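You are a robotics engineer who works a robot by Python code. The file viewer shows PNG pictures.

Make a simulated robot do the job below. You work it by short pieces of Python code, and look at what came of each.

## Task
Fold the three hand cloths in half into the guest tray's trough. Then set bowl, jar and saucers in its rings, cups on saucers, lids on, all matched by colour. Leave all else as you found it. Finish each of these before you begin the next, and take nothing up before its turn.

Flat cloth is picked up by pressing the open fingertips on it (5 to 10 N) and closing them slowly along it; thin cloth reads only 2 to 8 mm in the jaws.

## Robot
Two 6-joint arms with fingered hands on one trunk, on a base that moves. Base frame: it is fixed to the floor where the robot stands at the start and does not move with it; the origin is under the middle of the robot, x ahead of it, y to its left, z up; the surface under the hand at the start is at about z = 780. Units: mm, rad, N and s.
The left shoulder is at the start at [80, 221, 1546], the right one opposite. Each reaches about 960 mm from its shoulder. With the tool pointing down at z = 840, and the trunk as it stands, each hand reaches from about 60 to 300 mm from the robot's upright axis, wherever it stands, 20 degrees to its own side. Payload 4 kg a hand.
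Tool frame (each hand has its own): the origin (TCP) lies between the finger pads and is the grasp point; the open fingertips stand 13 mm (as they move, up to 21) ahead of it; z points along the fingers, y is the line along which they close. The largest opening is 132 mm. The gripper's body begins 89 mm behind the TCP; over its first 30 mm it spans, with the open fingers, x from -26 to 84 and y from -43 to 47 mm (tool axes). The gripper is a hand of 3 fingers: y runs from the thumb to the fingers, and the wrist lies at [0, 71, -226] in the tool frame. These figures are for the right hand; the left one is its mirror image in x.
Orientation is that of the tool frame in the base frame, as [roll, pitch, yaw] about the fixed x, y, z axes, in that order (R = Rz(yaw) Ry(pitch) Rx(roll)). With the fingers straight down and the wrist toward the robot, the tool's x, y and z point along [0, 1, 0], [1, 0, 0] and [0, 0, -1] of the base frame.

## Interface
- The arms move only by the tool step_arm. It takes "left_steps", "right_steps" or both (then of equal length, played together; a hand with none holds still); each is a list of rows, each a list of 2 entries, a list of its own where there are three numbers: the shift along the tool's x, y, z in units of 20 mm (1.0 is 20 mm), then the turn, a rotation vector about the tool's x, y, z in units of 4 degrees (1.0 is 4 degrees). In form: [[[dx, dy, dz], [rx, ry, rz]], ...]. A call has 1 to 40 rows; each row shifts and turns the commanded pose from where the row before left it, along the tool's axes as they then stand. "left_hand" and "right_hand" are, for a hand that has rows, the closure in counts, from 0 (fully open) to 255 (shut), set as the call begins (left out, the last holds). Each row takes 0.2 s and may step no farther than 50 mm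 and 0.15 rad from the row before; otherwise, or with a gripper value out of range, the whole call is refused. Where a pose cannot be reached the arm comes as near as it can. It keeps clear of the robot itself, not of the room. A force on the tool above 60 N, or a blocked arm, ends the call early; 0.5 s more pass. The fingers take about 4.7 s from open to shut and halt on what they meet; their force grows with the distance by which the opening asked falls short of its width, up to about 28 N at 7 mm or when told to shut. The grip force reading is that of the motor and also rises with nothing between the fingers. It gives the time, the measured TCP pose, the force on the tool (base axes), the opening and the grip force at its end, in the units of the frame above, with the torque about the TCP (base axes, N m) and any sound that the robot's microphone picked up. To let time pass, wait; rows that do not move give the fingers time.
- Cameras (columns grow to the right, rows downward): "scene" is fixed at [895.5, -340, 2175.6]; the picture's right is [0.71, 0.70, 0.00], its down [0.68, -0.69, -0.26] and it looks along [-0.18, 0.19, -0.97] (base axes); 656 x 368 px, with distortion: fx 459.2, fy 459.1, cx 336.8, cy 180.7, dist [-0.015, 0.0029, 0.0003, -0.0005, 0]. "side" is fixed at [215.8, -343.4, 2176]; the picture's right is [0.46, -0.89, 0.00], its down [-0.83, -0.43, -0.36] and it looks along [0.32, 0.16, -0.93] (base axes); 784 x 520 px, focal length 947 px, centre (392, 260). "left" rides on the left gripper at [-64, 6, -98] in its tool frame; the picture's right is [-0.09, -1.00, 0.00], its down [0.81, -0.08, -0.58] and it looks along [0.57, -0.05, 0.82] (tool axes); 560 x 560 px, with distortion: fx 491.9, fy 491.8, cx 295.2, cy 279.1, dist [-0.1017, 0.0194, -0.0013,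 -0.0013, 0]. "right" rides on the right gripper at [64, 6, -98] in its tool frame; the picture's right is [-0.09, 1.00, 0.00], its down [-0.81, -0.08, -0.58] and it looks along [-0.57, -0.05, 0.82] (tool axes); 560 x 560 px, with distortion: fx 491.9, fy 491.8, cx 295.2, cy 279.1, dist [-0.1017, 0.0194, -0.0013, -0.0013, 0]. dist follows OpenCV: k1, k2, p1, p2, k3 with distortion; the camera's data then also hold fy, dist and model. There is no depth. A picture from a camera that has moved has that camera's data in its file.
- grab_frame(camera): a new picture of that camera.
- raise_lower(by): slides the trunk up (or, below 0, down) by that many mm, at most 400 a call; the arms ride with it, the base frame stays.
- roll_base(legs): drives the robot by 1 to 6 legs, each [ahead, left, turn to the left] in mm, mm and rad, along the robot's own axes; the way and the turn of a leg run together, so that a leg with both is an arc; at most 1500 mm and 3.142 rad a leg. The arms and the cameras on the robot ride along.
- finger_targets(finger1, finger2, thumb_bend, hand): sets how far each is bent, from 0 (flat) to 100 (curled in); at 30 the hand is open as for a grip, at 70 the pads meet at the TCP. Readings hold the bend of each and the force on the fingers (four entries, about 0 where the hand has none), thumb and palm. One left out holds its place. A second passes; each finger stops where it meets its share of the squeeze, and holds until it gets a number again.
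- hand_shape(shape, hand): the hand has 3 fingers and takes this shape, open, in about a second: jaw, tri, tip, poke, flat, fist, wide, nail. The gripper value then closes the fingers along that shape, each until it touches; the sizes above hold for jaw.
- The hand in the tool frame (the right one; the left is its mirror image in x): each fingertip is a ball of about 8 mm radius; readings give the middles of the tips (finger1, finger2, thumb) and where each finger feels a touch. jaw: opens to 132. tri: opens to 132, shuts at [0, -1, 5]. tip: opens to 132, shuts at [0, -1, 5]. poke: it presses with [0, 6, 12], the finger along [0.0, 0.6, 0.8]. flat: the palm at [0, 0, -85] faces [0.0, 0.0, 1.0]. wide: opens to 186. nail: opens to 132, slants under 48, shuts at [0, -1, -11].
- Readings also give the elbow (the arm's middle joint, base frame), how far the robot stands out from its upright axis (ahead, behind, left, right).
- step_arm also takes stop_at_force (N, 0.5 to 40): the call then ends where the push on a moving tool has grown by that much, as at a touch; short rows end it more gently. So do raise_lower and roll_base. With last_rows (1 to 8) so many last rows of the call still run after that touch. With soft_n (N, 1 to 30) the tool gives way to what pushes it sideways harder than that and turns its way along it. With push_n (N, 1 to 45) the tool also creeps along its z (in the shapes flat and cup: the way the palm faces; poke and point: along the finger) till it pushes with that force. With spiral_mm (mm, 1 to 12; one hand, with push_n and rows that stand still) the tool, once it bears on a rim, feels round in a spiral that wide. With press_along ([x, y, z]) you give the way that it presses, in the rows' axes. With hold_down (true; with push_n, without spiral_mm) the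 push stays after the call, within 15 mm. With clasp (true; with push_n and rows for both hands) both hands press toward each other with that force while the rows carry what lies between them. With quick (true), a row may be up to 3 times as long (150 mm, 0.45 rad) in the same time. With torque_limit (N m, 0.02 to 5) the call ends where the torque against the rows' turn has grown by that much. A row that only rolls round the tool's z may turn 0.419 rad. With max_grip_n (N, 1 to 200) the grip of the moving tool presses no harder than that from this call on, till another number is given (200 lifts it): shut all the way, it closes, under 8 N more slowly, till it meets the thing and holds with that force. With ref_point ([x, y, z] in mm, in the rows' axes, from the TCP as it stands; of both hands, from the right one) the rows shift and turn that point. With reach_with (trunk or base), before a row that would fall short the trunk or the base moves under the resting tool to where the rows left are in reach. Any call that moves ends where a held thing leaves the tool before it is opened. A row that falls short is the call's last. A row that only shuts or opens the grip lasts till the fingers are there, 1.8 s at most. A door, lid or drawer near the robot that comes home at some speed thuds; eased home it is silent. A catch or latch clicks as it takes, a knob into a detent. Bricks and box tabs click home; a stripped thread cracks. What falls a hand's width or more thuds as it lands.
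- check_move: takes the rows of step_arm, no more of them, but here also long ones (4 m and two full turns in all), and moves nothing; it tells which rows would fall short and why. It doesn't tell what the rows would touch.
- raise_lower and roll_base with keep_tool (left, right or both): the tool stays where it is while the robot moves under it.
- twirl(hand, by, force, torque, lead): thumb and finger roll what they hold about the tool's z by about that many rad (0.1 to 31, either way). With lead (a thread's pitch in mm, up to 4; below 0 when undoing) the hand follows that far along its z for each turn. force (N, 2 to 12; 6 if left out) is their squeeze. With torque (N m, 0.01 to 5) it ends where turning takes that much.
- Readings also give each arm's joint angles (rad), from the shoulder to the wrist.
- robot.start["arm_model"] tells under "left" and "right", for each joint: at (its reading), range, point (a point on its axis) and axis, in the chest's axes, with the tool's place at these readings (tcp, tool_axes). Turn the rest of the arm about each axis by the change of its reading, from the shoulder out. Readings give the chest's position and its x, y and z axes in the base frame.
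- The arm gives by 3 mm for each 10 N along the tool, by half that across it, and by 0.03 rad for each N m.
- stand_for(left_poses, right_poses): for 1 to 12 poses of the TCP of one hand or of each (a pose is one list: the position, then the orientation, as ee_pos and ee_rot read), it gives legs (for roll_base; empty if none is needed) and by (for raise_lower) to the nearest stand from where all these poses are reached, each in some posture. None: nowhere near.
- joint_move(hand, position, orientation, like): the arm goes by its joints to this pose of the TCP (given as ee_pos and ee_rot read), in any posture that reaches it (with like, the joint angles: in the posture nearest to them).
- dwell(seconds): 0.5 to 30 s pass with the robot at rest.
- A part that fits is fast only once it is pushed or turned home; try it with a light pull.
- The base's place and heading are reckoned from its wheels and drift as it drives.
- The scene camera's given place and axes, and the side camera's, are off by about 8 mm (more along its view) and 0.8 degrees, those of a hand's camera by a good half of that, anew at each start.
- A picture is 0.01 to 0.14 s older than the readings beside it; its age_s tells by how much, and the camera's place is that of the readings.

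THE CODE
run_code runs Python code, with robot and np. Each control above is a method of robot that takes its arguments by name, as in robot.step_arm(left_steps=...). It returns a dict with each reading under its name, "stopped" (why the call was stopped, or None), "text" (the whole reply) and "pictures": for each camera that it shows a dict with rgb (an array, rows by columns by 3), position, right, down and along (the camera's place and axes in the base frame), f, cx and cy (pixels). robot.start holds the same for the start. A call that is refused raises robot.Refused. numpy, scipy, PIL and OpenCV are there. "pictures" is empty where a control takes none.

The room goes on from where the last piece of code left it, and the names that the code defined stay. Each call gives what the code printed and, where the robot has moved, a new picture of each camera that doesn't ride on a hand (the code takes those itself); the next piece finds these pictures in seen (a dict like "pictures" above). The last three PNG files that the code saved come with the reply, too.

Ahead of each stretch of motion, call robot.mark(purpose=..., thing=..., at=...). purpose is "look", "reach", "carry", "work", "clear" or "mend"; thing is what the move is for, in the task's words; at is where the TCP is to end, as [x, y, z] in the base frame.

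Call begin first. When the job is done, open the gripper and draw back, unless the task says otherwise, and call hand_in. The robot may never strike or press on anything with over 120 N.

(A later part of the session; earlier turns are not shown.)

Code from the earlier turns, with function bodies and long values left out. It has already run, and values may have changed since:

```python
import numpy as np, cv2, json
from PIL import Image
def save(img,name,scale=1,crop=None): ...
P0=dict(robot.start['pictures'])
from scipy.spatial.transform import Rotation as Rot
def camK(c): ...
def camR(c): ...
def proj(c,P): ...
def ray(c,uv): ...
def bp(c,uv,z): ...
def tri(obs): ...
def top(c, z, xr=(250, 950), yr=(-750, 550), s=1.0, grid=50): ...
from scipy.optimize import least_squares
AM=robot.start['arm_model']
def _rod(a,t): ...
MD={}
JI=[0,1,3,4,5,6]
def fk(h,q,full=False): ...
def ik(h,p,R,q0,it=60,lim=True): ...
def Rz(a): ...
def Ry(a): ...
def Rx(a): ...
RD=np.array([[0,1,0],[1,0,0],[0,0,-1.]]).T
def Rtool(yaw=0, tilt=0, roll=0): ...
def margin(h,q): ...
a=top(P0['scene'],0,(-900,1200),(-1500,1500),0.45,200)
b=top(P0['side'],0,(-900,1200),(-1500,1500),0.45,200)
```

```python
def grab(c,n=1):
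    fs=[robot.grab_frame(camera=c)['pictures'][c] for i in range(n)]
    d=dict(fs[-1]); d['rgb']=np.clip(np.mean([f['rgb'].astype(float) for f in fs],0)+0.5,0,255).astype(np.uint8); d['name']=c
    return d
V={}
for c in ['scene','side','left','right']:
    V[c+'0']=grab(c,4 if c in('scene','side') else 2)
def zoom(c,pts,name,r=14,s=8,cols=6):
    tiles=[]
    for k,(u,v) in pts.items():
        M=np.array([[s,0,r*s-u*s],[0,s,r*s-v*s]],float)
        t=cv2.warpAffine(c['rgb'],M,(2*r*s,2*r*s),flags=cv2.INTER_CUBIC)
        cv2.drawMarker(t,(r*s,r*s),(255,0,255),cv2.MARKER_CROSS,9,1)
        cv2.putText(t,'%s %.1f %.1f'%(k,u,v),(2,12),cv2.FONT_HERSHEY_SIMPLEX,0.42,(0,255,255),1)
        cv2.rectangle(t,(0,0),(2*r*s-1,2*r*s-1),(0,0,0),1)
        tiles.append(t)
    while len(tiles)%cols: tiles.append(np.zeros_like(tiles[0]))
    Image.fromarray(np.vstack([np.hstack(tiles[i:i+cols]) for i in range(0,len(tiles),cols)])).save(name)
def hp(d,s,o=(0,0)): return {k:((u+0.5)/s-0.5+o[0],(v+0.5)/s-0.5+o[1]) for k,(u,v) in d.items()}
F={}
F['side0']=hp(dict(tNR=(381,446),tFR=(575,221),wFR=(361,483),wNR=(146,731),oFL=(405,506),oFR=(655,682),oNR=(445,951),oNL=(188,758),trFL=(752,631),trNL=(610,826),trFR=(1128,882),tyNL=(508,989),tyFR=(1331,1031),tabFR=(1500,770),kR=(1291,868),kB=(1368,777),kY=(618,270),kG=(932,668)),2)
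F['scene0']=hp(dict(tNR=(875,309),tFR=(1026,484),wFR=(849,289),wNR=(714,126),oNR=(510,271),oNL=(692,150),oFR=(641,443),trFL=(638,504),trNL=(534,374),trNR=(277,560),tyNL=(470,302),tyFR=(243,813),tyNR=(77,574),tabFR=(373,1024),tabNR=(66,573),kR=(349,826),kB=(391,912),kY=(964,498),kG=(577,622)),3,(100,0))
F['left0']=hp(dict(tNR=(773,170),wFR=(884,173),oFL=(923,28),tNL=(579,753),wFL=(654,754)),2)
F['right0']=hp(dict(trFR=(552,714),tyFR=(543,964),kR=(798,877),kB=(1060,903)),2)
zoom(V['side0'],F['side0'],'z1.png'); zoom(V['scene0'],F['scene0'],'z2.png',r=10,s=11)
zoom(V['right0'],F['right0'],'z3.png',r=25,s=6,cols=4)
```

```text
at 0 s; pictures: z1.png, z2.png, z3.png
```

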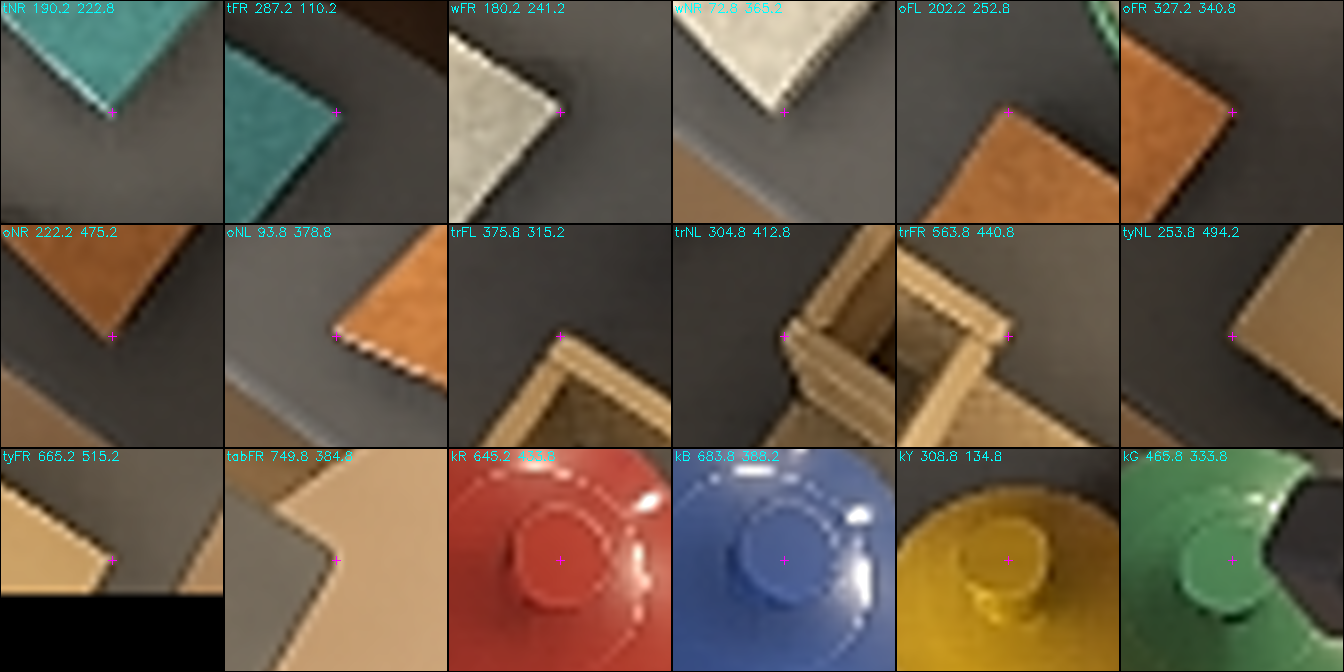

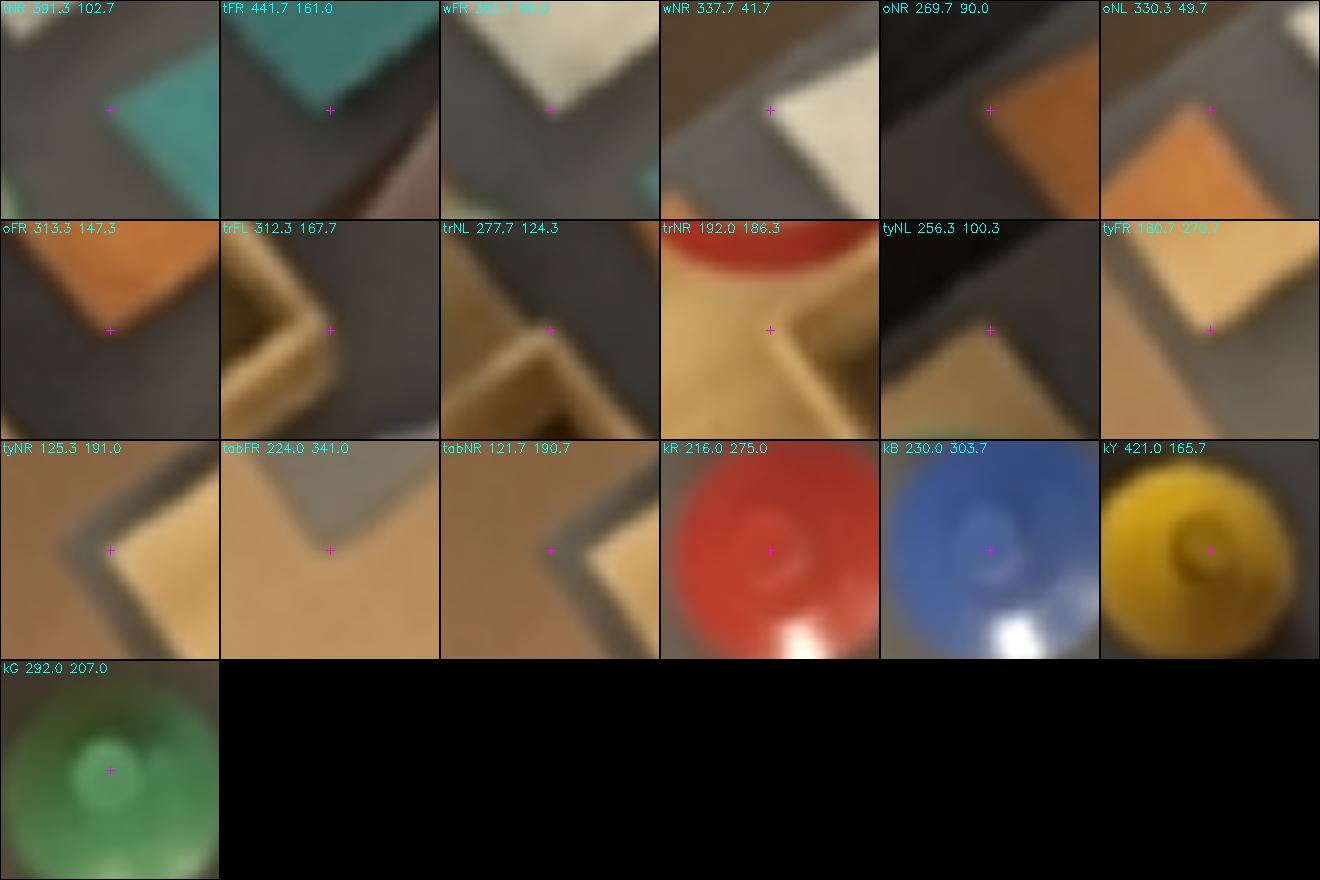

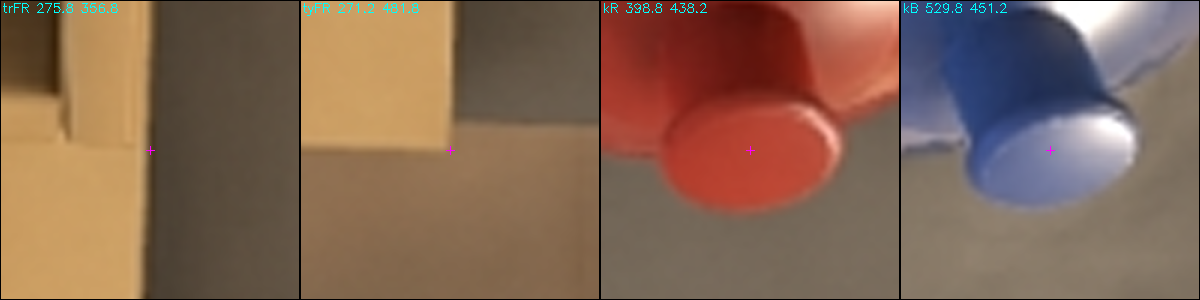

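```python
def nud(v,k,du,dv): F[v][k]=(F[v][k][0]+du,F[v][k][1]+dv)
nud('side0','wNR',-0.9,0.3);nud('side0','oNR',-0.5,0.5);nud('side0','oFL',-0.4,-0.7);nud('side0','trFL',0,-0.5);nud('side0','trNL',-0.3,-0.7);nud('side0','oNL',-0.4,-0.2)
nud('side0','kR',0,-0.6);nud('side0','kB',0,-1.1);nud('side0','kY',-0.5,-0.3);nud('side0','kG',-0.7,0.6);nud('side0','tabFR',0,-0.8);nud('side0','oFR',0.3,0)
nud('scene0','tNR',-0.5,-0.5);nud('scene0','tFR',-0.9,0.7);nud('scene0','wFR',0,0.7);nud('scene0','wNR',-0.7,-0.4);nud('scene0','oNR',-0.9,-0.2);nud('scene0','oNL',-1.2,-1.2);nud('scene0','oFR',-0.2,0.9)
nud('scene0','trFL',0,-0.7);nud('scene0','trNL',-0.4,-1.0);nud('scene0','trNR',-0.5,0);nud('scene0','tyNL',-0.5,-1.2);nud('scene0','tyFR',-0.3,0.8);nud('scene0','tyNR',-0.5,0);nud('scene0','tabFR',-0.3,0.7);nud('scene0','tabNR',-1.2,-0.3)
nud('scene0','kR',-0.5,-0.3);nud('scene0','kB',-0.3,-0.6);nud('scene0','kY',0,0);nud('scene0','kG',-0.3,0.3)
nud('right0','kR',0,1);nud('right0','kB',0.5,1.5);nud('right0','trFR',-0.5,-0.5);nud('right0','tyFR',0,-0.3)
for v in V: V[v]['stand']=0
CAL={c:np.zeros(6) for c in ['scene','side','left','right']}
ODO={0:np.zeros(3)}   # world = Rz(th)*(p-c)+c+d
ODOC={0:np.zeros(3)}
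def corr(c,cal=None,odo=None):
    cal=CAL if cal is None else cal; odo=ODO if odo is None else odo
    k=cal[c['name']]; R=camR(c); p=c['position']+R.T@k[:3]; R=Rot.from_rotvec(k[3:]).as_matrix()@R
    if c['name'] in('left','right'):
        o=odo[c['stand']]; cc=ODOC[c['stand']]; Q=Rz(o[2]); p=Q@(p-cc)+cc+np.r_[o[:2],0]; R=R@Q.T
    d=dict(c); d['position']=p; d['right'],d['down'],d['along']=R; return d
PT={}
ZPRI={k:(783,2.5) for k in ['tNR','tFR','wFR','wNR','oFL','oFR','oNR','oNL','tNL','wFL']}
ZPRI.update(tabFR=(780,2),tabNR=(780,2))
SAMEZ=[['trFL','trNL','trFR','trNR'],['tyNL','tyFR','tyNR'],['kR','kB','kG'],['tabFR','tabNR']]
def BA0():
    names=sorted({k for v in F for k in F[v]})
    for k in names:
        if k not in PT:
            v=[v for v in F if k in F[v]][0]; PT[k]=bp(corr(V[v]),F[v][k],790)[0]
    cams=list(CAL)
    def unpack(x):
        return {c:x[6*i:6*i+6]*np.array([1,1,1,.001,.001,.001]) for i,c in enumerate(cams)},{k:x[24+3*i:27+3*i] for i,k in enumerate(names)}
    def res(x):
        cal,pt=unpack(x); r=[]
        for v in F:
            c=corr(V[v],cal); ks=list(F[v]); r.append(((proj(c,[pt[k] for k in ks])-np.array([F[v][k] for k in ks]))/(0.5 if v[0]=='s' else 1.0)).ravel())
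        for c in cams:
            s=np.array([6,6,12,.011,.011,.011]) if c[0]=='s' else np.array([3,3,4,.006,.006,.006]); r.append(cal[c]/s)
        r.append([(pt[k][2]-ZPRI[k][0])/ZPRI[k][1] for k in ZPRI if k in pt])
        for g in SAMEZ:
            z=np.array([pt[k][2] for k in g]); r.append((z-z.mean())/0.3)
        return np.concatenate(r)
    x0=np.r_[np.concatenate([CAL[c]/np.array([1,1,1,.001,.001,.001]) for c in cams]),np.concatenate([PT[k] for k in names])]
    s=least_squares(res,x0,loss='soft_l1')
    cal,pt=unpack(s.x); CAL.update(cal); PT.update(pt); print('cost',s.cost)
BA0()
np.set_printoptions(precision=1,suppress=True,linewidth=160)
for c in CAL: print(c,CAL[c][:3],np.degrees(CAL[c][3:]).round(2).tolist())
for k in PT: print(k,PT[k],[(v,(proj(corr(V[v]),PT[k])[0]-F[v][k])) for v in F if k in F[v]])
a=top(corr(V['scene0']),783,(150,950)); b=top(corr(V['side0']),783,(150,950))
save(a,'t_scene.png');save(b,'t_side.png')
```

```text
cost 12.041284766162299
scene [-0.2  0.1 -6. ] [1.12, 0.04, -0.25]
side [-0.9 -2.2 -3.3] [0.18, 0.23, -0.07]
left [-2.  -3.3 -2.4] [-0.18, 0.07, 0.1]
right [-3.8 -1.4 -3. ] [-0.06, -0.28, 0.27]
kB [ 689.7 -574.   814.1] [('side0', array([0.1, 0.1])), ('scene0', array([ 0.2, -0. ])), ('right0', array([ 0. , -0.1]))]
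kG [ 616.6 -253.7  814. ] [('side0', array([-0.1,  0. ])), ('scene0', array([-0. ,  0.1]))]
kR [ 600.8 -548.7  814. ] [('side0', array([-0.1,  0.3])), ('scene0', array([ 0.2, -0. ])), ('right0', array([0.4, 0.3]))]
kY [808.5 120.8 806.3] [('side0', array([0.1, 0. ])), ('scene0', array([ 0.1, -0.1]))]
oFL [558.3 177.8 783.3] [('side0', array([-0.2,  0. ])), ('left0', array([-0.1, -0.2]))]
oFR [521.3 -69.1 782.6] [('side0', array([ 0.1, -0. ])), ('scene0', array([ 0. , -0.2]))]
oNL [308.8 217.9 782.6] [('side0', array([-0.1, -0.1])), ('scene0', array([-0.3,  0.2]))]
oNR [272.7 -28.8 782.7] [('side0', array([-0., -0.])), ('scene0', array([-0.1, -0. ]))]
tFR [842.9 182.3 782.6] [('side0', array([ 0.1, -0. ])), ('scene0', array([ 0. , -0.2]))]
tNL [628.2 462.7 783. ] [('left0', array([ 0., -0.]))]
tNR [592.6 219.9 784.4] [('side0', array([-0.1,  0.1])), ('scene0', array([0.1, 0.1])), ('left0', array([-0.2, -0.1]))]
tabFR [ 751.4 -666.2  779.8] [('side0', array([-0. , -0.1])), ('scene0', array([-0.2, -0. ]))]
tabNR [ 185.8 -589.5  779.8] [('scene0', array([0., 0.]))]
trFL [ 576.8 -124.4  837.9] [('side0', array([-0., -0.])), ('scene0', array([-0.1,  0. ]))]
trFR [ 534.1 -446.8  837.9] [('side0', array([ 0.6, -1.2])), ('right0', array([-1.2, -0.1]))]
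trNL [ 401.  -100.7  837.9] [('side0', array([-0.1,  0.2])), ('scene0', array([0.5, 0.5]))]
trNR [ 359.4 -421.1  837.9] [('scene0', array([0., 0.]))]
tyFR [ 511.3 -620.5  792.7] [('side0', array([-0.1,  0. ])), ('scene0', array([-0.8, -0.3])), ('right0', array([ 0.7, -0.2]))]
tyNL [270.7 -85.1 792.7] [('side0', array([-0.2, -0.1])), ('scene0', array([-0.5,  0.3]))]
tyNR [ 203.7 -579.   792.7] [('scene0', array([0., 0.]))]
wFL [596.4 460.4 783. ] [('left0', array([-0., -0.]))]
wFR [559.2 217.8 782. ] [('side0', array([0.3, 0. ])), ('scene0', array([ 0.3, -0.3])), ('left0', array([0.2, 0.2]))]
wNR [310.5 257.2 783.9] [('side0', array([0. , 0.1])), ('scene0', array([0.3, 0.1]))]
at 0 s; pictures: t_scene.png, t_side.png
```

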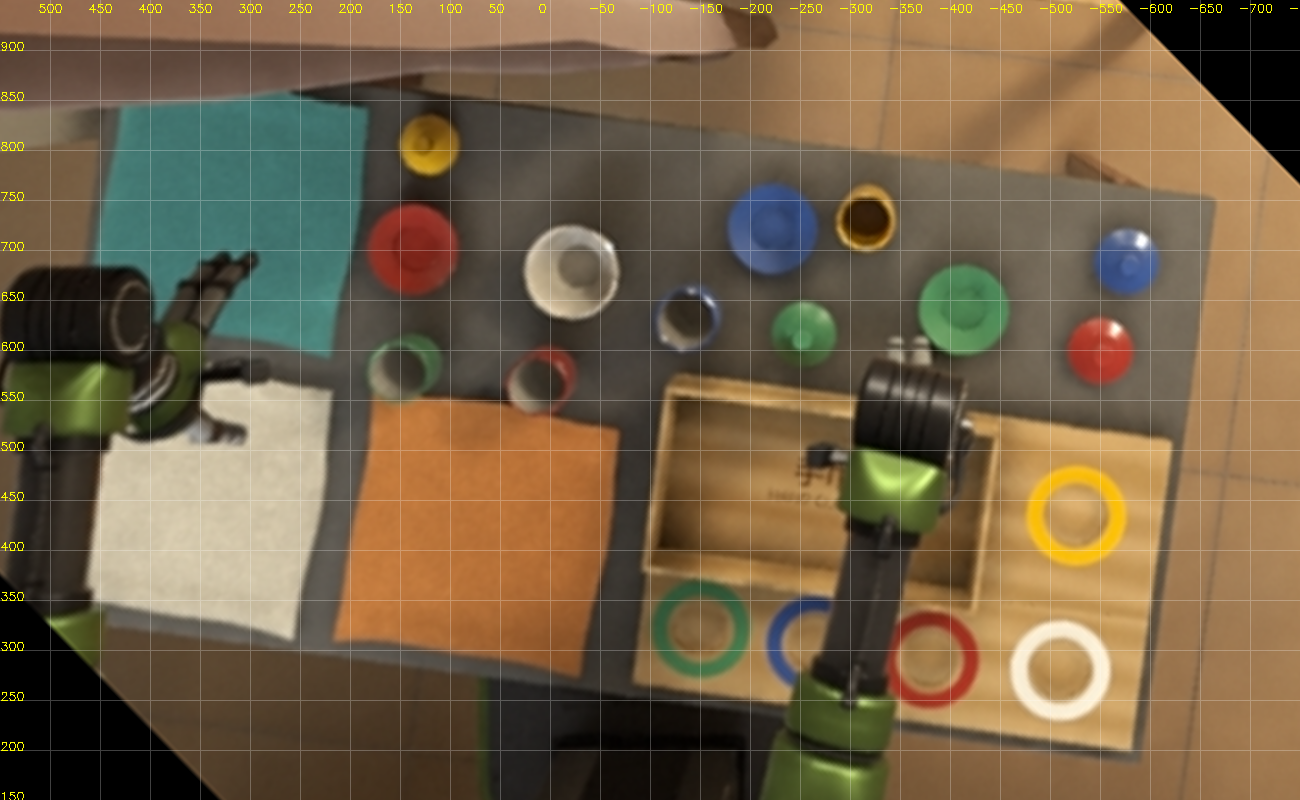

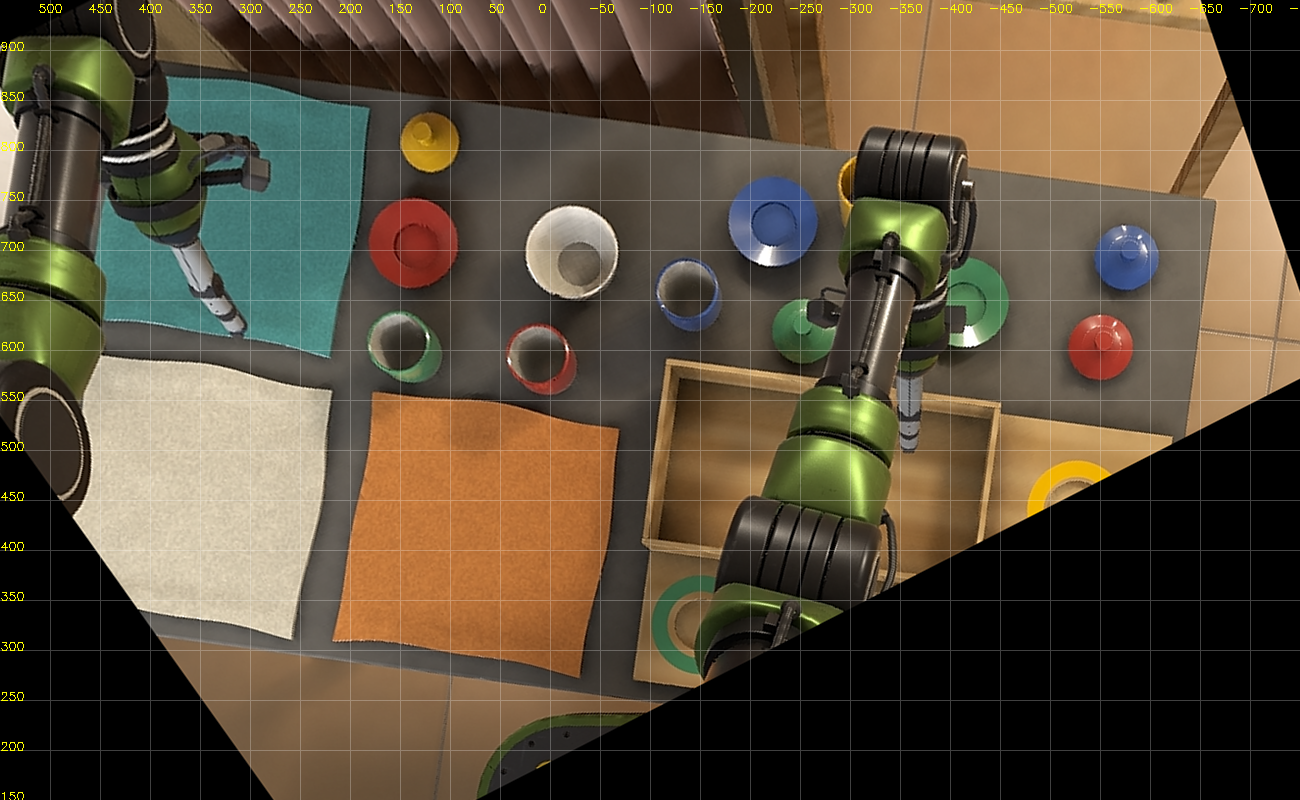

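```python
TH=np.radians(-7.7); Q=Rz(TH)
def W(u,v,z): return Q@np.array([u,v,z],float)
def UV(p): return np.array(p,float)@Q
for k in PT: print(k,UV(PT[k]),end='; ')
print()
np.set_printoptions(precision=2,suppress=True,linewidth=160)
Q180={'left':[0,0.8,0,0.5,0,-0.6,-2.9],'right':[0,0.8,0,0.5,0,-0.6,-2.9]}
def sol(h,p,R,base,cz,q0=None):
    B=Rz(base[2]); pc=B.T@(np.array(p)-np.array([base[0],base[1],cz]))-np.array([5.6,0,-4.5])
    return ik(h,pc,B.T@R,Q180[h] if q0 is None else q0)
for cz in [1546,1450,1400,1350]:
    print('cz',cz)
    for nm,base,pl,pr in [('or0',(0,0,0),(429,168),(401,-19)),('or',(10,75,TH),(429,168),(401,-19)),('trough',(*W(0,-207,0)[:2],TH),W(520,-112,0)[:2],W(520,-302,0)[:2]),('teal',(*W(0,420,0)[:2],TH),W(685,515,0)[:2],W(685,325,0)[:2])]:
        for z in [795,950]:
            s=''
            for h,p in (('left',pl),('right',pr)):
                q,e,er=sol(h,[p[0],p[1],z],Rtool(180-8),base,cz); s+=' %s e%.0f/%.2f'%(q[JI],e,er)
            print(nm,z,s)
```

```text
kB [ 760.4 -476.5  814.1]; kG [ 645.1 -168.8  814. ]; kR [ 668.9 -463.3  814. ]; kY [785.1 228.  806.3]; oFL [529.5 251.  783.3]; oFR [525.8   1.4 782.6]; oNL [276.8 257.3 782.6]; oNR [274.1   8.  782.7]; tFR [810.9 293.6 782.6]; tNL [560.5 542.7 783. ]; tNR [557.8 297.3 784.4]; tabFR [ 833.9 -559.5  779.8]; tabNR [ 263.1 -559.3  779.8]; trFL [588.3 -46.  837.9]; trFR [ 589.2 -371.2  837.9]; trNL [410.9 -46.1 837.9]; trNR [ 412.6 -369.1  837.9]; tyFR [ 589.8 -546.4  792.7]; tyNL [279.6 -48.  792.7]; tyNR [ 279.4 -546.5  792.7]; wFL [529.3 536.1 783. ]; wFR [525.  290.7 782. ]; wNR [273.3 296.5 783.9]; 
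cz 1546
or0 795  [-0.15 -0.18  1.42 -0.02 -0.55 -3.  ] e10/0.11 [-0.7  -0.06  1.31 -0.68 -0.86 -1.95] e0/0.00
or0 950  [-0.15 -0.27  1.96 -0.01 -1.   -3.  ] e11/0.12 [-0.7  -0.15  1.85 -0.53 -1.25 -2.25] e0/0.00
or 795  [-0.28 -0.23  1.47 -0.32 -0.58 -2.65] e0/0.00 [-0.63 -0.12  1.36 -0.59 -0.75 -2.17] e0/0.00
or 950  [-0.28 -0.32  2.01 -0.21 -1.02 -2.82] e0/0.00 [-0.63 -0.2   1.9  -0.43 -1.15 -2.44] e0/0.00
trough 795  [-0.33  0.12  1.1  -0.38 -0.58 -2.57] e0/0.00 [-0.33  0.12  1.1  -0.39 -0.58 -2.55] e0/0.00
trough 950  [-0.33  0.02  1.68 -0.24 -1.05 -2.77] e0/0.00 [-0.33  0.02  1.68 -0.25 -1.05 -2.76] e0/0.00
teal 795  [-0.23  0.53  0.58 -0.07 -0.43 -2.93] e53/0.12 [-0.23  0.53  0.58 -0.07 -0.43 -2.92] e53/0.13
teal 950  [-0.23  0.48  1.04 -0.19 -0.85 -2.84] e0/0.00 [-0.23  0.48  1.04 -0.2  -0.85 -2.82] e0/0.00
cz 1450
or0 795  [-0.15 -0.26  1.78 -0.01 -0.83 -3.  ] e11/0.12 [-0.7  -0.14  1.67 -0.57 -1.1  -2.15] e0/0.00
or0 950  [-0.15 -0.22  2.21 -0.01 -1.29 -3.  ] e11/0.13 [-0.7  -0.1   2.09 -0.5  -1.5  -2.39] e0/0.00
or 795  [-0.28 -0.31  1.82 -0.23 -0.85 -2.77] e0/0.00 [-0.63 -0.19  1.72 -0.47 -1.   -2.36] e0/0.00
or 950  [-0.28 -0.28  2.26 -0.18 -1.3  -2.88] e0/0.00 [-0.63 -0.16  2.15 -0.39 -1.41 -2.56] e0/0.00
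trough 795  [-0.33  0.03  1.5  -0.27 -0.88 -2.71] e0/0.00 [-0.33  0.03  1.5  -0.28 -0.88 -2.7 ] e0/0.00
trough 950  [-0.33  0.06  1.92 -0.21 -1.32 -2.83] e0/0.00 [-0.33  0.06  1.92 -0.22 -1.32 -2.82] e0/0.00
teal 795  [-0.23  0.55  0.76 -0.24 -0.64 -2.77] e0/0.00 [-0.23  0.55  0.76 -0.25 -0.64 -2.75] e0/0.00
teal 950  [-0.23  0.48  1.33 -0.16 -1.13 -2.9 ] e0/0.00 [-0.23  0.48  1.33 -0.17 -1.13 -2.89] e0/0.00
cz 1400
or0 795  [-0.15 -0.27  1.94 -0.01 -0.98 -3.  ] e11/0.12 [-0.7  -0.15  1.83 -0.53 -1.23 -2.23] e0/0.00
or0 950  [-0.15 -0.17  2.32 -0.01 -1.46 -3.  ] e12/0.13 [-0.7  -0.05  2.2  -0.5  -1.63 -2.47] e0/0.00
or 795  [-0.28 -0.32  1.98 -0.21 -0.99 -2.81] e0/0.00 [-0.63 -0.2   1.88 -0.43 -1.13 -2.43] e0/0.00
or 950  [-0.28 -0.23  2.37 -0.18 -1.47 -2.91] e0/0.00 [-0.63 -0.1   2.25 -0.39 -1.56 -2.62] e0/0.00
trough 795  [-0.33  0.02  1.66 -0.24 -1.02 -2.76] e0/0.00 [-0.33  0.02  1.66 -0.25 -1.02 -2.75] e0/0.00
trough 950  [-0.33  0.11  2.01 -0.21 -1.46 -2.87] e0/0.00 [-0.33  0.11  2.01 -0.21 -1.46 -2.86] e0/0.00
teal 795  [-0.23  0.49  1.01 -0.2  -0.82 -2.83] e0/0.00 [-0.23  0.49  1.01 -0.21 -0.82 -2.82] e0/0.00
teal 950  [-0.23  0.51  1.43 -0.15 -1.26 -2.92] e0/0.00 [-0.23  0.51  1.43 -0.16 -1.26 -2.91] e0/0.00
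cz 1350
or0 795  [-0.15 -0.26  2.08 -0.01 -1.12 -3.  ] e11/0.12 [-0.7  -0.14  1.96 -0.51 -1.35 -2.31] e0/0.00
or0 950  [-0.15 -0.08  2.41 -0.01 -1.63 -3.  ] e12/0.13 [-0.7   0.03  2.28 -0.51 -1.77 -2.54] e0/0.00
or 795  [-0.28 -0.32  2.12 -0.19 -1.14 -2.84] e0/0.00 [-0.63 -0.19  2.02 -0.41 -1.26 -2.5 ] e0/0.00
or 950  [-0.28 -0.14  2.46 -0.18 -1.64 -2.94] e0/0.00 [-0.63 -0.02  2.34 -0.39 -1.71 -2.69] e0/0.00
trough 795  [-0.33  0.03  1.79 -0.22 -1.16 -2.8 ] e0/0.00 [-0.33  0.03  1.79 -0.23 -1.16 -2.79] e0/0.00
trough 950  [-0.33  0.18  2.09 -0.21 -1.6  -2.9 ] e0/0.00 [-0.33  0.18  2.09 -0.21 -1.6  -2.89] e0/0.00
teal 795  [-0.23  0.47  1.18 -0.17 -0.98 -2.87] e0/0.00 [-0.23  0.47  1.18 -0.18 -0.98 -2.86] e0/0.00
teal 950  [-0.23  0.55  1.51 -0.15 -1.38 -2.94] e0/0.00 [-0.23  0.55  1.51 -0.15 -1.38 -2.93] e0/0.00
at 0 s; pictures: none, as the robot has not moved
```

```python
from scipy.spatial.transform import Slerp
S=dict(robot.start); LOG=[]
STAND=0
def upd(r):
    for k,v in r.items():
        if k not in('pictures',): S[k]=v
    LOG.append({k:v for k,v in r.items() if k not in('pictures','text')})
    if r.get('stopped'): print('STOPPED:',r['stopped'])
    return r
def pose(h): return np.array(S[h+'_ee_pos'],float),Rot.from_euler('xyz',S[h+'_ee_rot']).as_matrix()
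def o2w(p,st=None):
    st=STAND if st is None else st; o=ODO[st]; c=ODOC[st]; return Rz(o[2])@(np.array(p,float)-c)+c+np.r_[o[:2],0]
def w2o(p,st=None):
    st=STAND if st is None else st; o=ODO[st]; c=ODOC[st]; return Rz(-o[2])@(np.array(p,float)-c-np.r_[o[:2],0])+c
def show(hs=('left','right')):
    print('t',S['time_s'],'base',S['robot x, y, heading'],'chest',S['chest position'])
    for h in hs:
        p,R=pose(h)
        print(h,'p',p,'uv',UV(o2w(p)),'rot',S[h+'_ee_rot'],'F',S[h+'_wrist_force'],'M',S[h+'_moment'],'gap',S[h+'_finger_gap'],'grip',S[h+'_gripper_force'])
        print('    ff',S[h+'_finger forces'],'tips',S[h+'_fingertips'],'q',S[h+'_joint angles'])
def rows_from(h,poses,start=None):
    p,R=pose(h) if start is None else start; rows=[]
    for p2,R2 in poses:
        rows.append([((R.T@(p2-p))/20).tolist(),(np.degrees(Rot.from_matrix(R.T@R2).as_rotvec())/4).tolist()]); p,R=p2,R2
    return rows
def simq(h,poses,q0=None,verbose=True):
    q=np.array(S[h+'_joint angles'] if q0 is None else q0,float); C=np.array(S['chest axes'],float).T; cp=np.array(S['chest position'])+[0,0,-2.5]
    worst=0; mm=np.full(6,9.); dq=0
    for p,R in poses:
        q2,e,er=ik(h,C.T@(p-cp),C.T@R,q); dq=max(dq,np.abs(q2-q).max()); q=q2; worst=max(worst,e+er*100); mm=np.minimum(mm,margin(h,q))
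    if verbose: print(h,'worst',round(worst,1),'margins',mm,'maxdq',round(dq,2),'qend',q[JI])
    return q,worst
def ease(n,a=0.25):
    t=(np.arange(n)+0.5)/n; v=np.minimum(1,np.minimum(t,1-t)/a+0.12); return np.cumsum(v)/v.sum()
def curve(P,rad=40):
    # polyline with rounded corners -> dense points and the fractional waypoint index
    P=[np.array(p,float) for p in P]; out=[P[0]]
    for i in range(1,len(P)-1):
        a=P[i-1]-P[i]; b=P[i+1]-P[i]; la=np.linalg.norm(a); lb=np.linalg.norm(b)
        r=rad[i-1] if hasattr(rad,'__len__') else rad
        ra=min(r,la*(0.9 if i==1 else 0.5)); rb=min(r,lb*(0.9 if i==len(P)-2 else 0.5))
        A=P[i]+a/la*ra; B=P[i]+b/lb*rb
        for t in np.linspace(0,1,12): out.append((1-t)**2*A+2*t*(1-t)*P[i]+t*t*B)
    out.append(P[-1]); return np.array(out)
def along(C,s):
    d=np.r_[0,np.cumsum(np.linalg.norm(np.diff(C,axis=0),axis=1)+1e-9)]
    return np.stack([np.interp(np.array(s)*d[-1],d,C[:,k]) for k in range(3)],1),d[-1]
def cnt(w): return int(round(255*(1-w/132)))
def mk(purpose,thing,at): robot.mark(purpose=purpose,thing=thing,at=[float(round(x,1)) for x in at])
n=30; s=ease(n)
PL={}
for h,via,end,sg in (('left',(560,215,1015),(402,144,1010),-1),('right',(490,-300,1000),(402,-46,1010),1)):
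    p0,R0=pose(h); pts,L=along(curve([p0,via,end],90),s)
    PL[h]=[(pts[i],Rtool(sg*180*s[i])) for i in range(n)]
    simq(h,PL[h])
rl,rr=rows_from('left',PL['left']),rows_from('right',PL['right'])
print(np.abs(np.array(rl)).max(0),np.abs(np.array(rr)).max(0))
print(robot.check_move(left_steps=rl,right_steps=rr)['text'])
```

```text
left worst 65.7 margins [1.56 0.85 0.4  2.13 0.   0.17] maxdq 0.15 qend [-0.3  -0.3   2.16 -0.2  -1.19 -2.84]
right worst 42.1 margins [1.26 0.97 0.5  2.13 0.   0.46] maxdq 0.14 qend [-0.61 -0.18  2.06 -0.39 -1.3  -2.54]
[[0.53 0.53 0.17]
 [0.01 0.03 1.86]] [[0.67 0.79 0.54]
 [0.02 0.03 1.86]]
left hand would fall short: row 2, 3, 4, 5, 6, 7, 8, 9, 10, 11, 12, 13, 14, 27 (row 2: joint 5 at its end (1 is at the shoulder); short by 5.0 mm and 0.035 rad; another posture of the arm reaches the last pose; with reach_with the robot looks for a place from which the rows are in reach)
right hand would fall short: row 2, 3, 4, 5, 6, 7, 8, 9, 10, 27 (row 2: joint 5 at its end (1 is at the shoulder); short by 5.0 mm and 0.035 rad; another posture of the arm reaches the last pose; with reach_with the robot looks for a place from which the rows are in reach)
left fingertips at the last pose, as now bent (base frame): [[325.0, 156.0, 1006.0], [325.0, 132.0, 1006.0], [474.0, 145.0, 1007.0]]
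right fingertips at the last pose, as now bent (base frame): [[326.0, -57.0, 1006.0], [326.0, -33.0, 1006.0], [475.0, -45.0, 1007.0]]
at 0 s; pictures: scene, side
```

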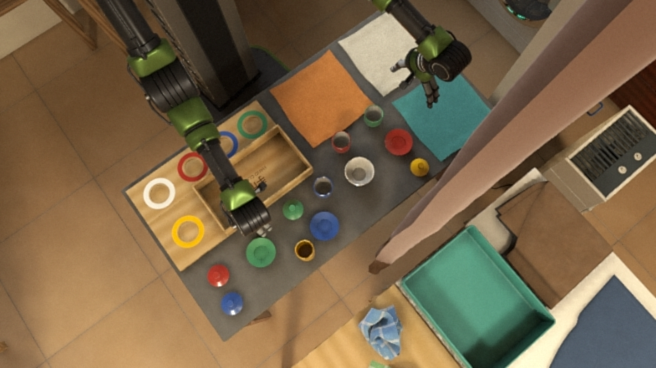

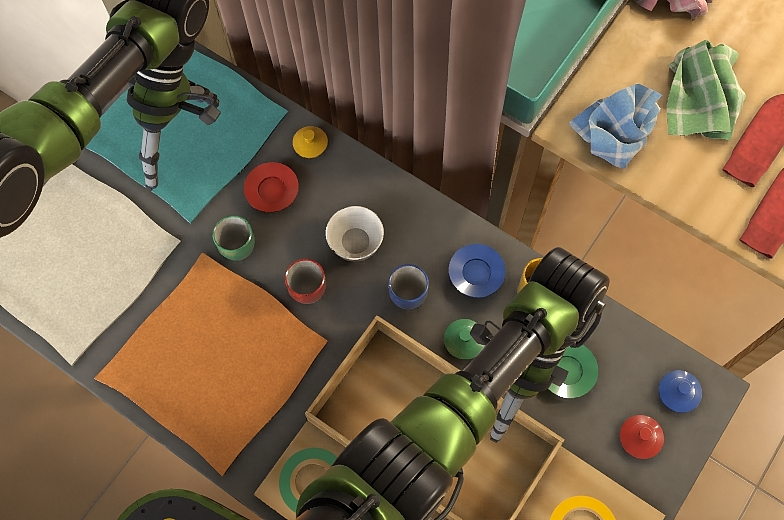

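```python
def chest():
    return np.array(S['chest position'])+[0,0,-2.5],np.array(S['chest axes'],float).T
def fkw(h,q):
    cp,C=chest(); p,R=fk(h,q); u,s_,vt=np.linalg.svd(C); C=u@vt; return cp+C@p,C@R
def ikw(h,p,R,q0):
    cp,C=chest(); u,s_,vt=np.linalg.svd(C); C=u@vt; return ik(h,C.T@(p-cp),C.T@R,q0)
def jpath(h,p1,R1,n,q0g=None):
    q0=np.array(S[h+'_joint angles']); q1,e,er=ikw(h,np.array(p1,float),R1,Q180[h] if q0g is None else q0g)
    assert e<1 and er<0.01,(e,er)
    p0,R0=pose(h); pf,Rf=fkw(h,q0); s=ease(n); out=[]
    for t in s:
        p,R=fkw(h,q0+(q1-q0)*t); out.append((p+(p0-pf)*(1-t),R))
    return out
n=30
PL={'left':jpath('left',(402,144,1000),Rtool(180),n),'right':jpath('right',(402,-46,1000),Rtool(180),n)}
for i in range(0,n,2):
    print(i,PL['left'][i][0].round(0),PL['left'][i][1][:,2],PL['right'][i][0].round(0),PL['right'][i][1][:,2])
rl,rr=rows_from('left',PL['left']),rows_from('right',PL['right'])
print(np.linalg.norm(np.array(rl),axis=2).max(0),np.linalg.norm(np.array(rr),axis=2).max(0))
print(robot.check_move(left_steps=rl,right_steps=rr)['text'])
```

```text
0 [644. 223. 977.] [ 0.01 -0.02 -1.  ] [ 557. -351.  905.] [ 0.01  0.01 -1.  ]
2 [646. 211. 969.] [ 0.05 -0.07 -1.  ] [ 563. -334.  902.] [ 0.04  0.04 -1.  ]
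4 [648. 190. 957.] [ 0.11 -0.15 -0.98] [ 570. -305.  899.] [ 0.09  0.1  -0.99]
6 [644. 163. 945.] [ 0.15 -0.27 -0.95] [ 575. -264.  898.] [ 0.13  0.18 -0.98]
8 [632. 136. 937.] [ 0.16 -0.39 -0.91] [ 573. -220.  900.] [ 0.13  0.27 -0.95]
10 [613. 113. 932.] [ 0.13 -0.48 -0.87] [ 563. -180.  904.] [ 0.11  0.34 -0.93]
12 [587.  96. 930.] [ 0.08 -0.54 -0.84] [ 547. -144.  909.] [ 0.06  0.38 -0.92]
14 [557.  85. 931.] [ 0.01 -0.56 -0.83] [ 527. -113.  917.] [ 0.01  0.4  -0.92]
16 [525.  81. 933.] [-0.06 -0.54 -0.84] [504. -89. 925.] [-0.05  0.39 -0.92]
18 [493.  83. 937.] [-0.12 -0.48 -0.87] [479. -71. 935.] [-0.1   0.34 -0.93]
20 [464.  92. 944.] [-0.15 -0.39 -0.91] [456. -58. 947.] [-0.13  0.27 -0.95]
22 [439. 106. 956.] [-0.15 -0.28 -0.95] [435. -51. 961.] [-0.12  0.19 -0.97]
24 [419. 122. 972.] [-0.1  -0.16 -0.98] [418. -47. 976.] [-0.09  0.1  -0.99]
26 [409. 134. 987.] [-0.05 -0.07 -1.  ] [408. -46. 989.] [-0.04  0.04 -1.  ]
28 [403. 142. 997.] [-0.01 -0.01 -1.  ] [403. -46. 998.] [-0.01  0.01 -1.  ]
[0.81 2.  ] [1.1  1.94]
every row is in reach
left fingertips at the last pose, as now bent (base frame): [[325.0, 157.0, 996.0], [325.0, 133.0, 996.0], [474.0, 145.0, 997.0]]
right fingertips at the last pose, as now bent (base frame): [[327.0, -57.0, 996.0], [327.0, -33.0, 996.0], [476.0, -45.0, 997.0]]
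at 0 s; pictures: scene, side
```

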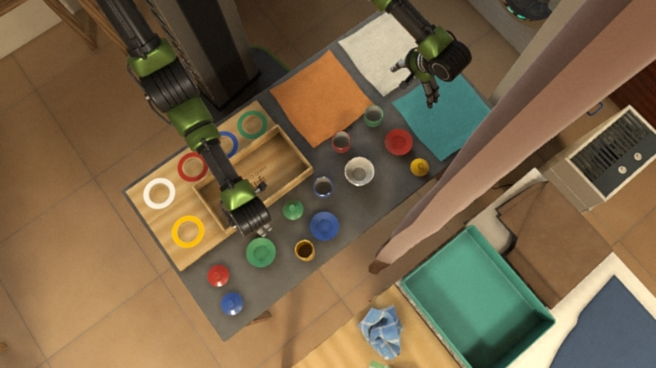

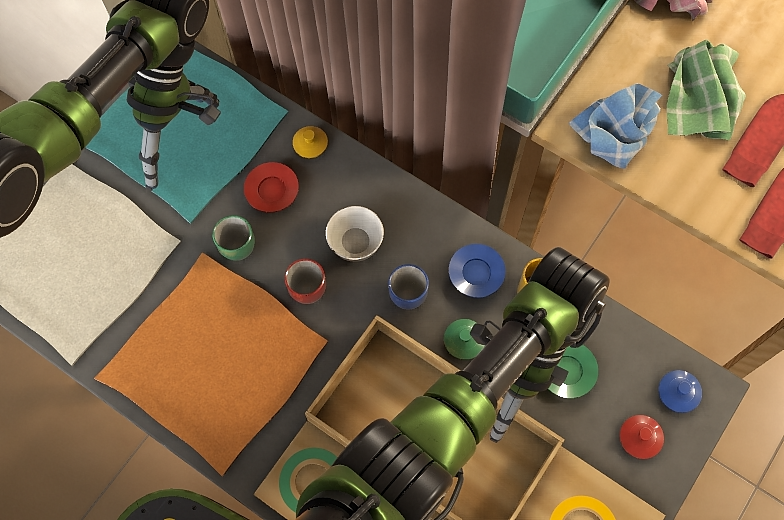

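```python
s=ease(n)
for h,sg in (('left',1),('right',-1)):
    PL[h]=[(p+np.sin(np.pi*t)*np.array([-10,sg*70,70]),R) for (p,R),t in zip(PL[h],s)]
    simq(h,PL[h])
rl,rr=rows_from('left',PL['left']),rows_from('right',PL['right'])
t=robot.check_move(left_steps=rl,right_steps=rr)['text']; print(t)
NV=[0]
def snap(cams=('left','right'),n=1,tag=None):
    NV[0]+=1; out=[]
    for c in cams:
        d=grab(c,n if c in('left','right') else max(n,2)); d['stand']=STAND; d['S']={k:v for k,v in S.items() if k not in('text','arm_model')}
        k=c+str(NV[0]); V[k]=d; out.append(k)
    print('views',out); return out
def side_by(keys,name,scale=1.3):
    ims=[V[k]['rgb'] for k in keys]; H=max(i.shape[0] for i in ims)
    save(np.hstack([np.pad(i,((0,H-i.shape[0]),(0,0),(0,0))) for i in ims]),name,scale)
if 'every row is in reach' in t:
    mk('reach','orange hand cloth',(402,144,1000))
    upd(robot.step_arm(left_steps=rl[:17],right_steps=rr[:17],left_hand=cnt(58),right_hand=cnt(58))); show()
    k1=snap(('left','right','side','scene')); side_by(k1[:2],'a.png')
    upd(robot.step_arm(left_steps=rows_from('left',PL['left'][17:]),right_steps=rows_from('right',PL['right'][17:]))); show()
    k2=snap(('left','right','side','scene')); side_by(k2[:2],'b.png')
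```

```text
left worst 7.1 margins [1.57 0.84 0.42 2.66 0.   0.17] maxdq 0.13 qend [-0.3  -0.31  2.14 -0.21 -1.16 -2.83]
right worst 0.1 margins [1.26 0.96 0.53 2.47 0.01 0.47] maxdq 0.12 qend [-0.61 -0.19  2.04 -0.39 -1.27 -2.53]
left hand would fall short: row 3, 5, 6, 7, 8, 10 (row 3: joint 5 at its end (1 is at the shoulder); short by 3.0 mm and 0.07 rad; another posture of the arm reaches the last pose; with reach_with the robot looks for a place from which the rows are in reach)
left fingertips at the last pose, as now bent (base frame): [[325.0, 157.0, 996.0], [325.0, 133.0, 996.0], [474.0, 145.0, 997.0]]
right fingertips at the last pose, as now bent (base frame): [[327.0, -57.0, 996.0], [327.0, -33.0, 996.0], [476.0, -45.0, 997.0]]
at 0 s; pictures: scene, side
```

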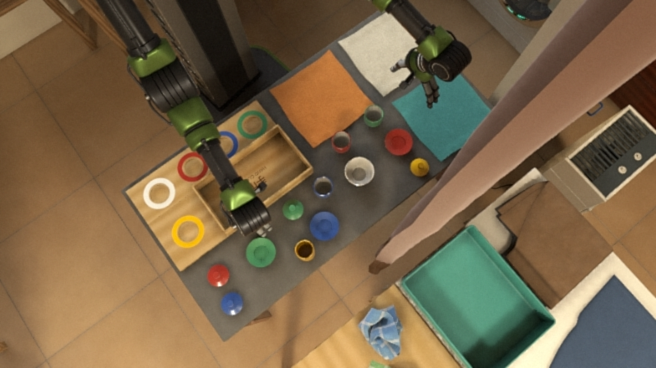

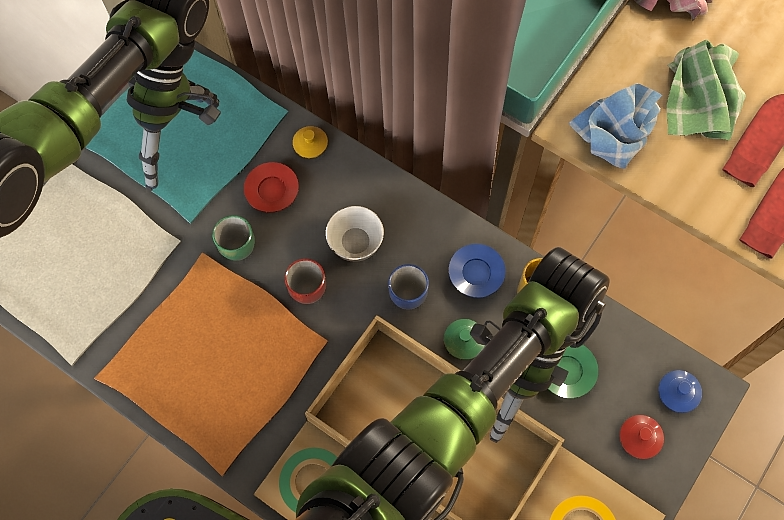

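```python
PL={'left':jpath('left',(402,144,1000),Rtool(180),n),'right':jpath('right',(402,-46,1000),Rtool(180),n)}
PL['left']=[(p+np.sin(np.pi*t)**2*np.array([0,45,55]),R) for (p,R),t in zip(PL['left'],s)]
PL['right']=[(p+np.sin(np.pi*t)**1.3*np.array([0,-75,65]),R) for (p,R),t in zip(PL['right'],s)]
for h in PL: simq(h,PL[h])
rl,rr=rows_from('left',PL['left']),rows_from('right',PL['right'])
t=robot.check_move(left_steps=rl,right_steps=rr)['text']; print(t)
if 'every row is in reach' in t:
    mk('reach','orange hand cloth',(402,144,1000))
    upd(robot.step_arm(left_steps=rl[:17],right_steps=rr[:17],left_hand=cnt(58),right_hand=cnt(58))); show()
    k1=snap(('left','right','side','scene')); side_by(k1[:2],'a.png')
    upd(robot.step_arm(left_steps=rows_from('left',PL['left'][17:]),right_steps=rows_from('right',PL['right'][17:]))); show()
    k2=snap(('left','right','side','scene')); side_by(k2[:2],'b.png')
```

```text
left worst 0.0 margins [1.57 0.84 0.39 2.66 0.02 0.17] maxdq 0.13 qend [-0.3  -0.31  2.14 -0.21 -1.16 -2.83]
right worst 0.0 margins [1.26 0.96 0.53 2.47 0.01 0.47] maxdq 0.12 qend [-0.61 -0.19  2.04 -0.39 -1.27 -2.53]
every row is in reach
left fingertips at the last pose, as now bent (base frame): [[325.0, 156.0, 996.0], [325.0, 132.0, 996.0], [474.0, 144.0, 997.0]]
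right fingertips at the last pose, as now bent (base frame): [[326.0, -58.0, 996.0], [326.0, -34.0, 996.0], [475.0, -46.0, 997.0]]
t 4.9 base [-0.6, 0.5, 0.003] chest [3.6, 0.0, 1545.7]
left p [521.9 123.5 986.1] uv [500.65 192.31 986.1 ] rot [2.572, -0.09, -0.255] F [-0.8, -0.4, 0.1] M [0.06, -0.11, 0.05] gap 57.6 grip 0.1
    ff [0.1, 0.0, 0.0, 0.1, 0.0, 0.1] tips [[-11.5, 37.1, 4.7], [12.4, 36.7, 4.7], [-0.2, -38.2, 3.8]] q [-0.073, 0.15, 0.0, 1.628, -0.11, -1.665, -1.763]
right p [ 501.6 -160.   988. ] uv [518.51 -91.35 988.  ] rot [2.748, 0.052, -2.884] F [0.0, -0.5, -0.8] M [0.13, 0.01, -0.02] gap 57.6 grip 0.1
    ff [0.0, 0.1, 0.1, 0.1, 0.1, 0.1] tips [[11.5, 36.8, 4.8], [-11.4, 35.2, 5.4], [0.3, -38.0, 3.9]] q [-0.091, 0.094, 0.0, 1.728, -0.295, -1.71, -1.787]
views ['left1', 'right1', 'side1', 'scene1']
t 8.8 base [-0.6, 0.5, 0.003] chest [1.6, 0.2, 1545.7]
left p [402.3 144.2 999.7] uv [379.35 196.8  999.7 ] rot [3.14, 0.007, -1.569] F [-0.4, 0.5, -0.7] M [-0.07, -0.09, -0.02] gap 57.6 grip 0.1
    ff [0.0, 0.0, 0.1, 0.1, 0.0, 0.1] tips [[-11.5, 37.1, 4.7], [12.4, 36.7, 4.7], [-0.2, -38.2, 3.8]] q [-0.304, -0.309, 0.0, 2.133, -0.218, -1.159, -2.82]
right p [ 402.   -46.3 1000.7] uv [ 404.58    7.98 1000.7 ] rot [-3.14, 0.0, -1.569] F [-0.2, 0.0, -0.2] M [0.03, -0.02, -0.01] gap 57.6 grip 0.0
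    ff [0.0, 0.1, 0.0, 0.1, 0.1, 0.1] tips [[11.5, 36.8, 4.8], [-11.4, 35.2, 5.4], [0.3, -38.0, 3.9]] q [-0.609, -0.194, 0.0, 2.039, -0.396, -1.264, -2.527]
views ['left2', 'right2', 'side2', 'scene2']
at 9 s; pictures: scene, side, a.png, b.png
```

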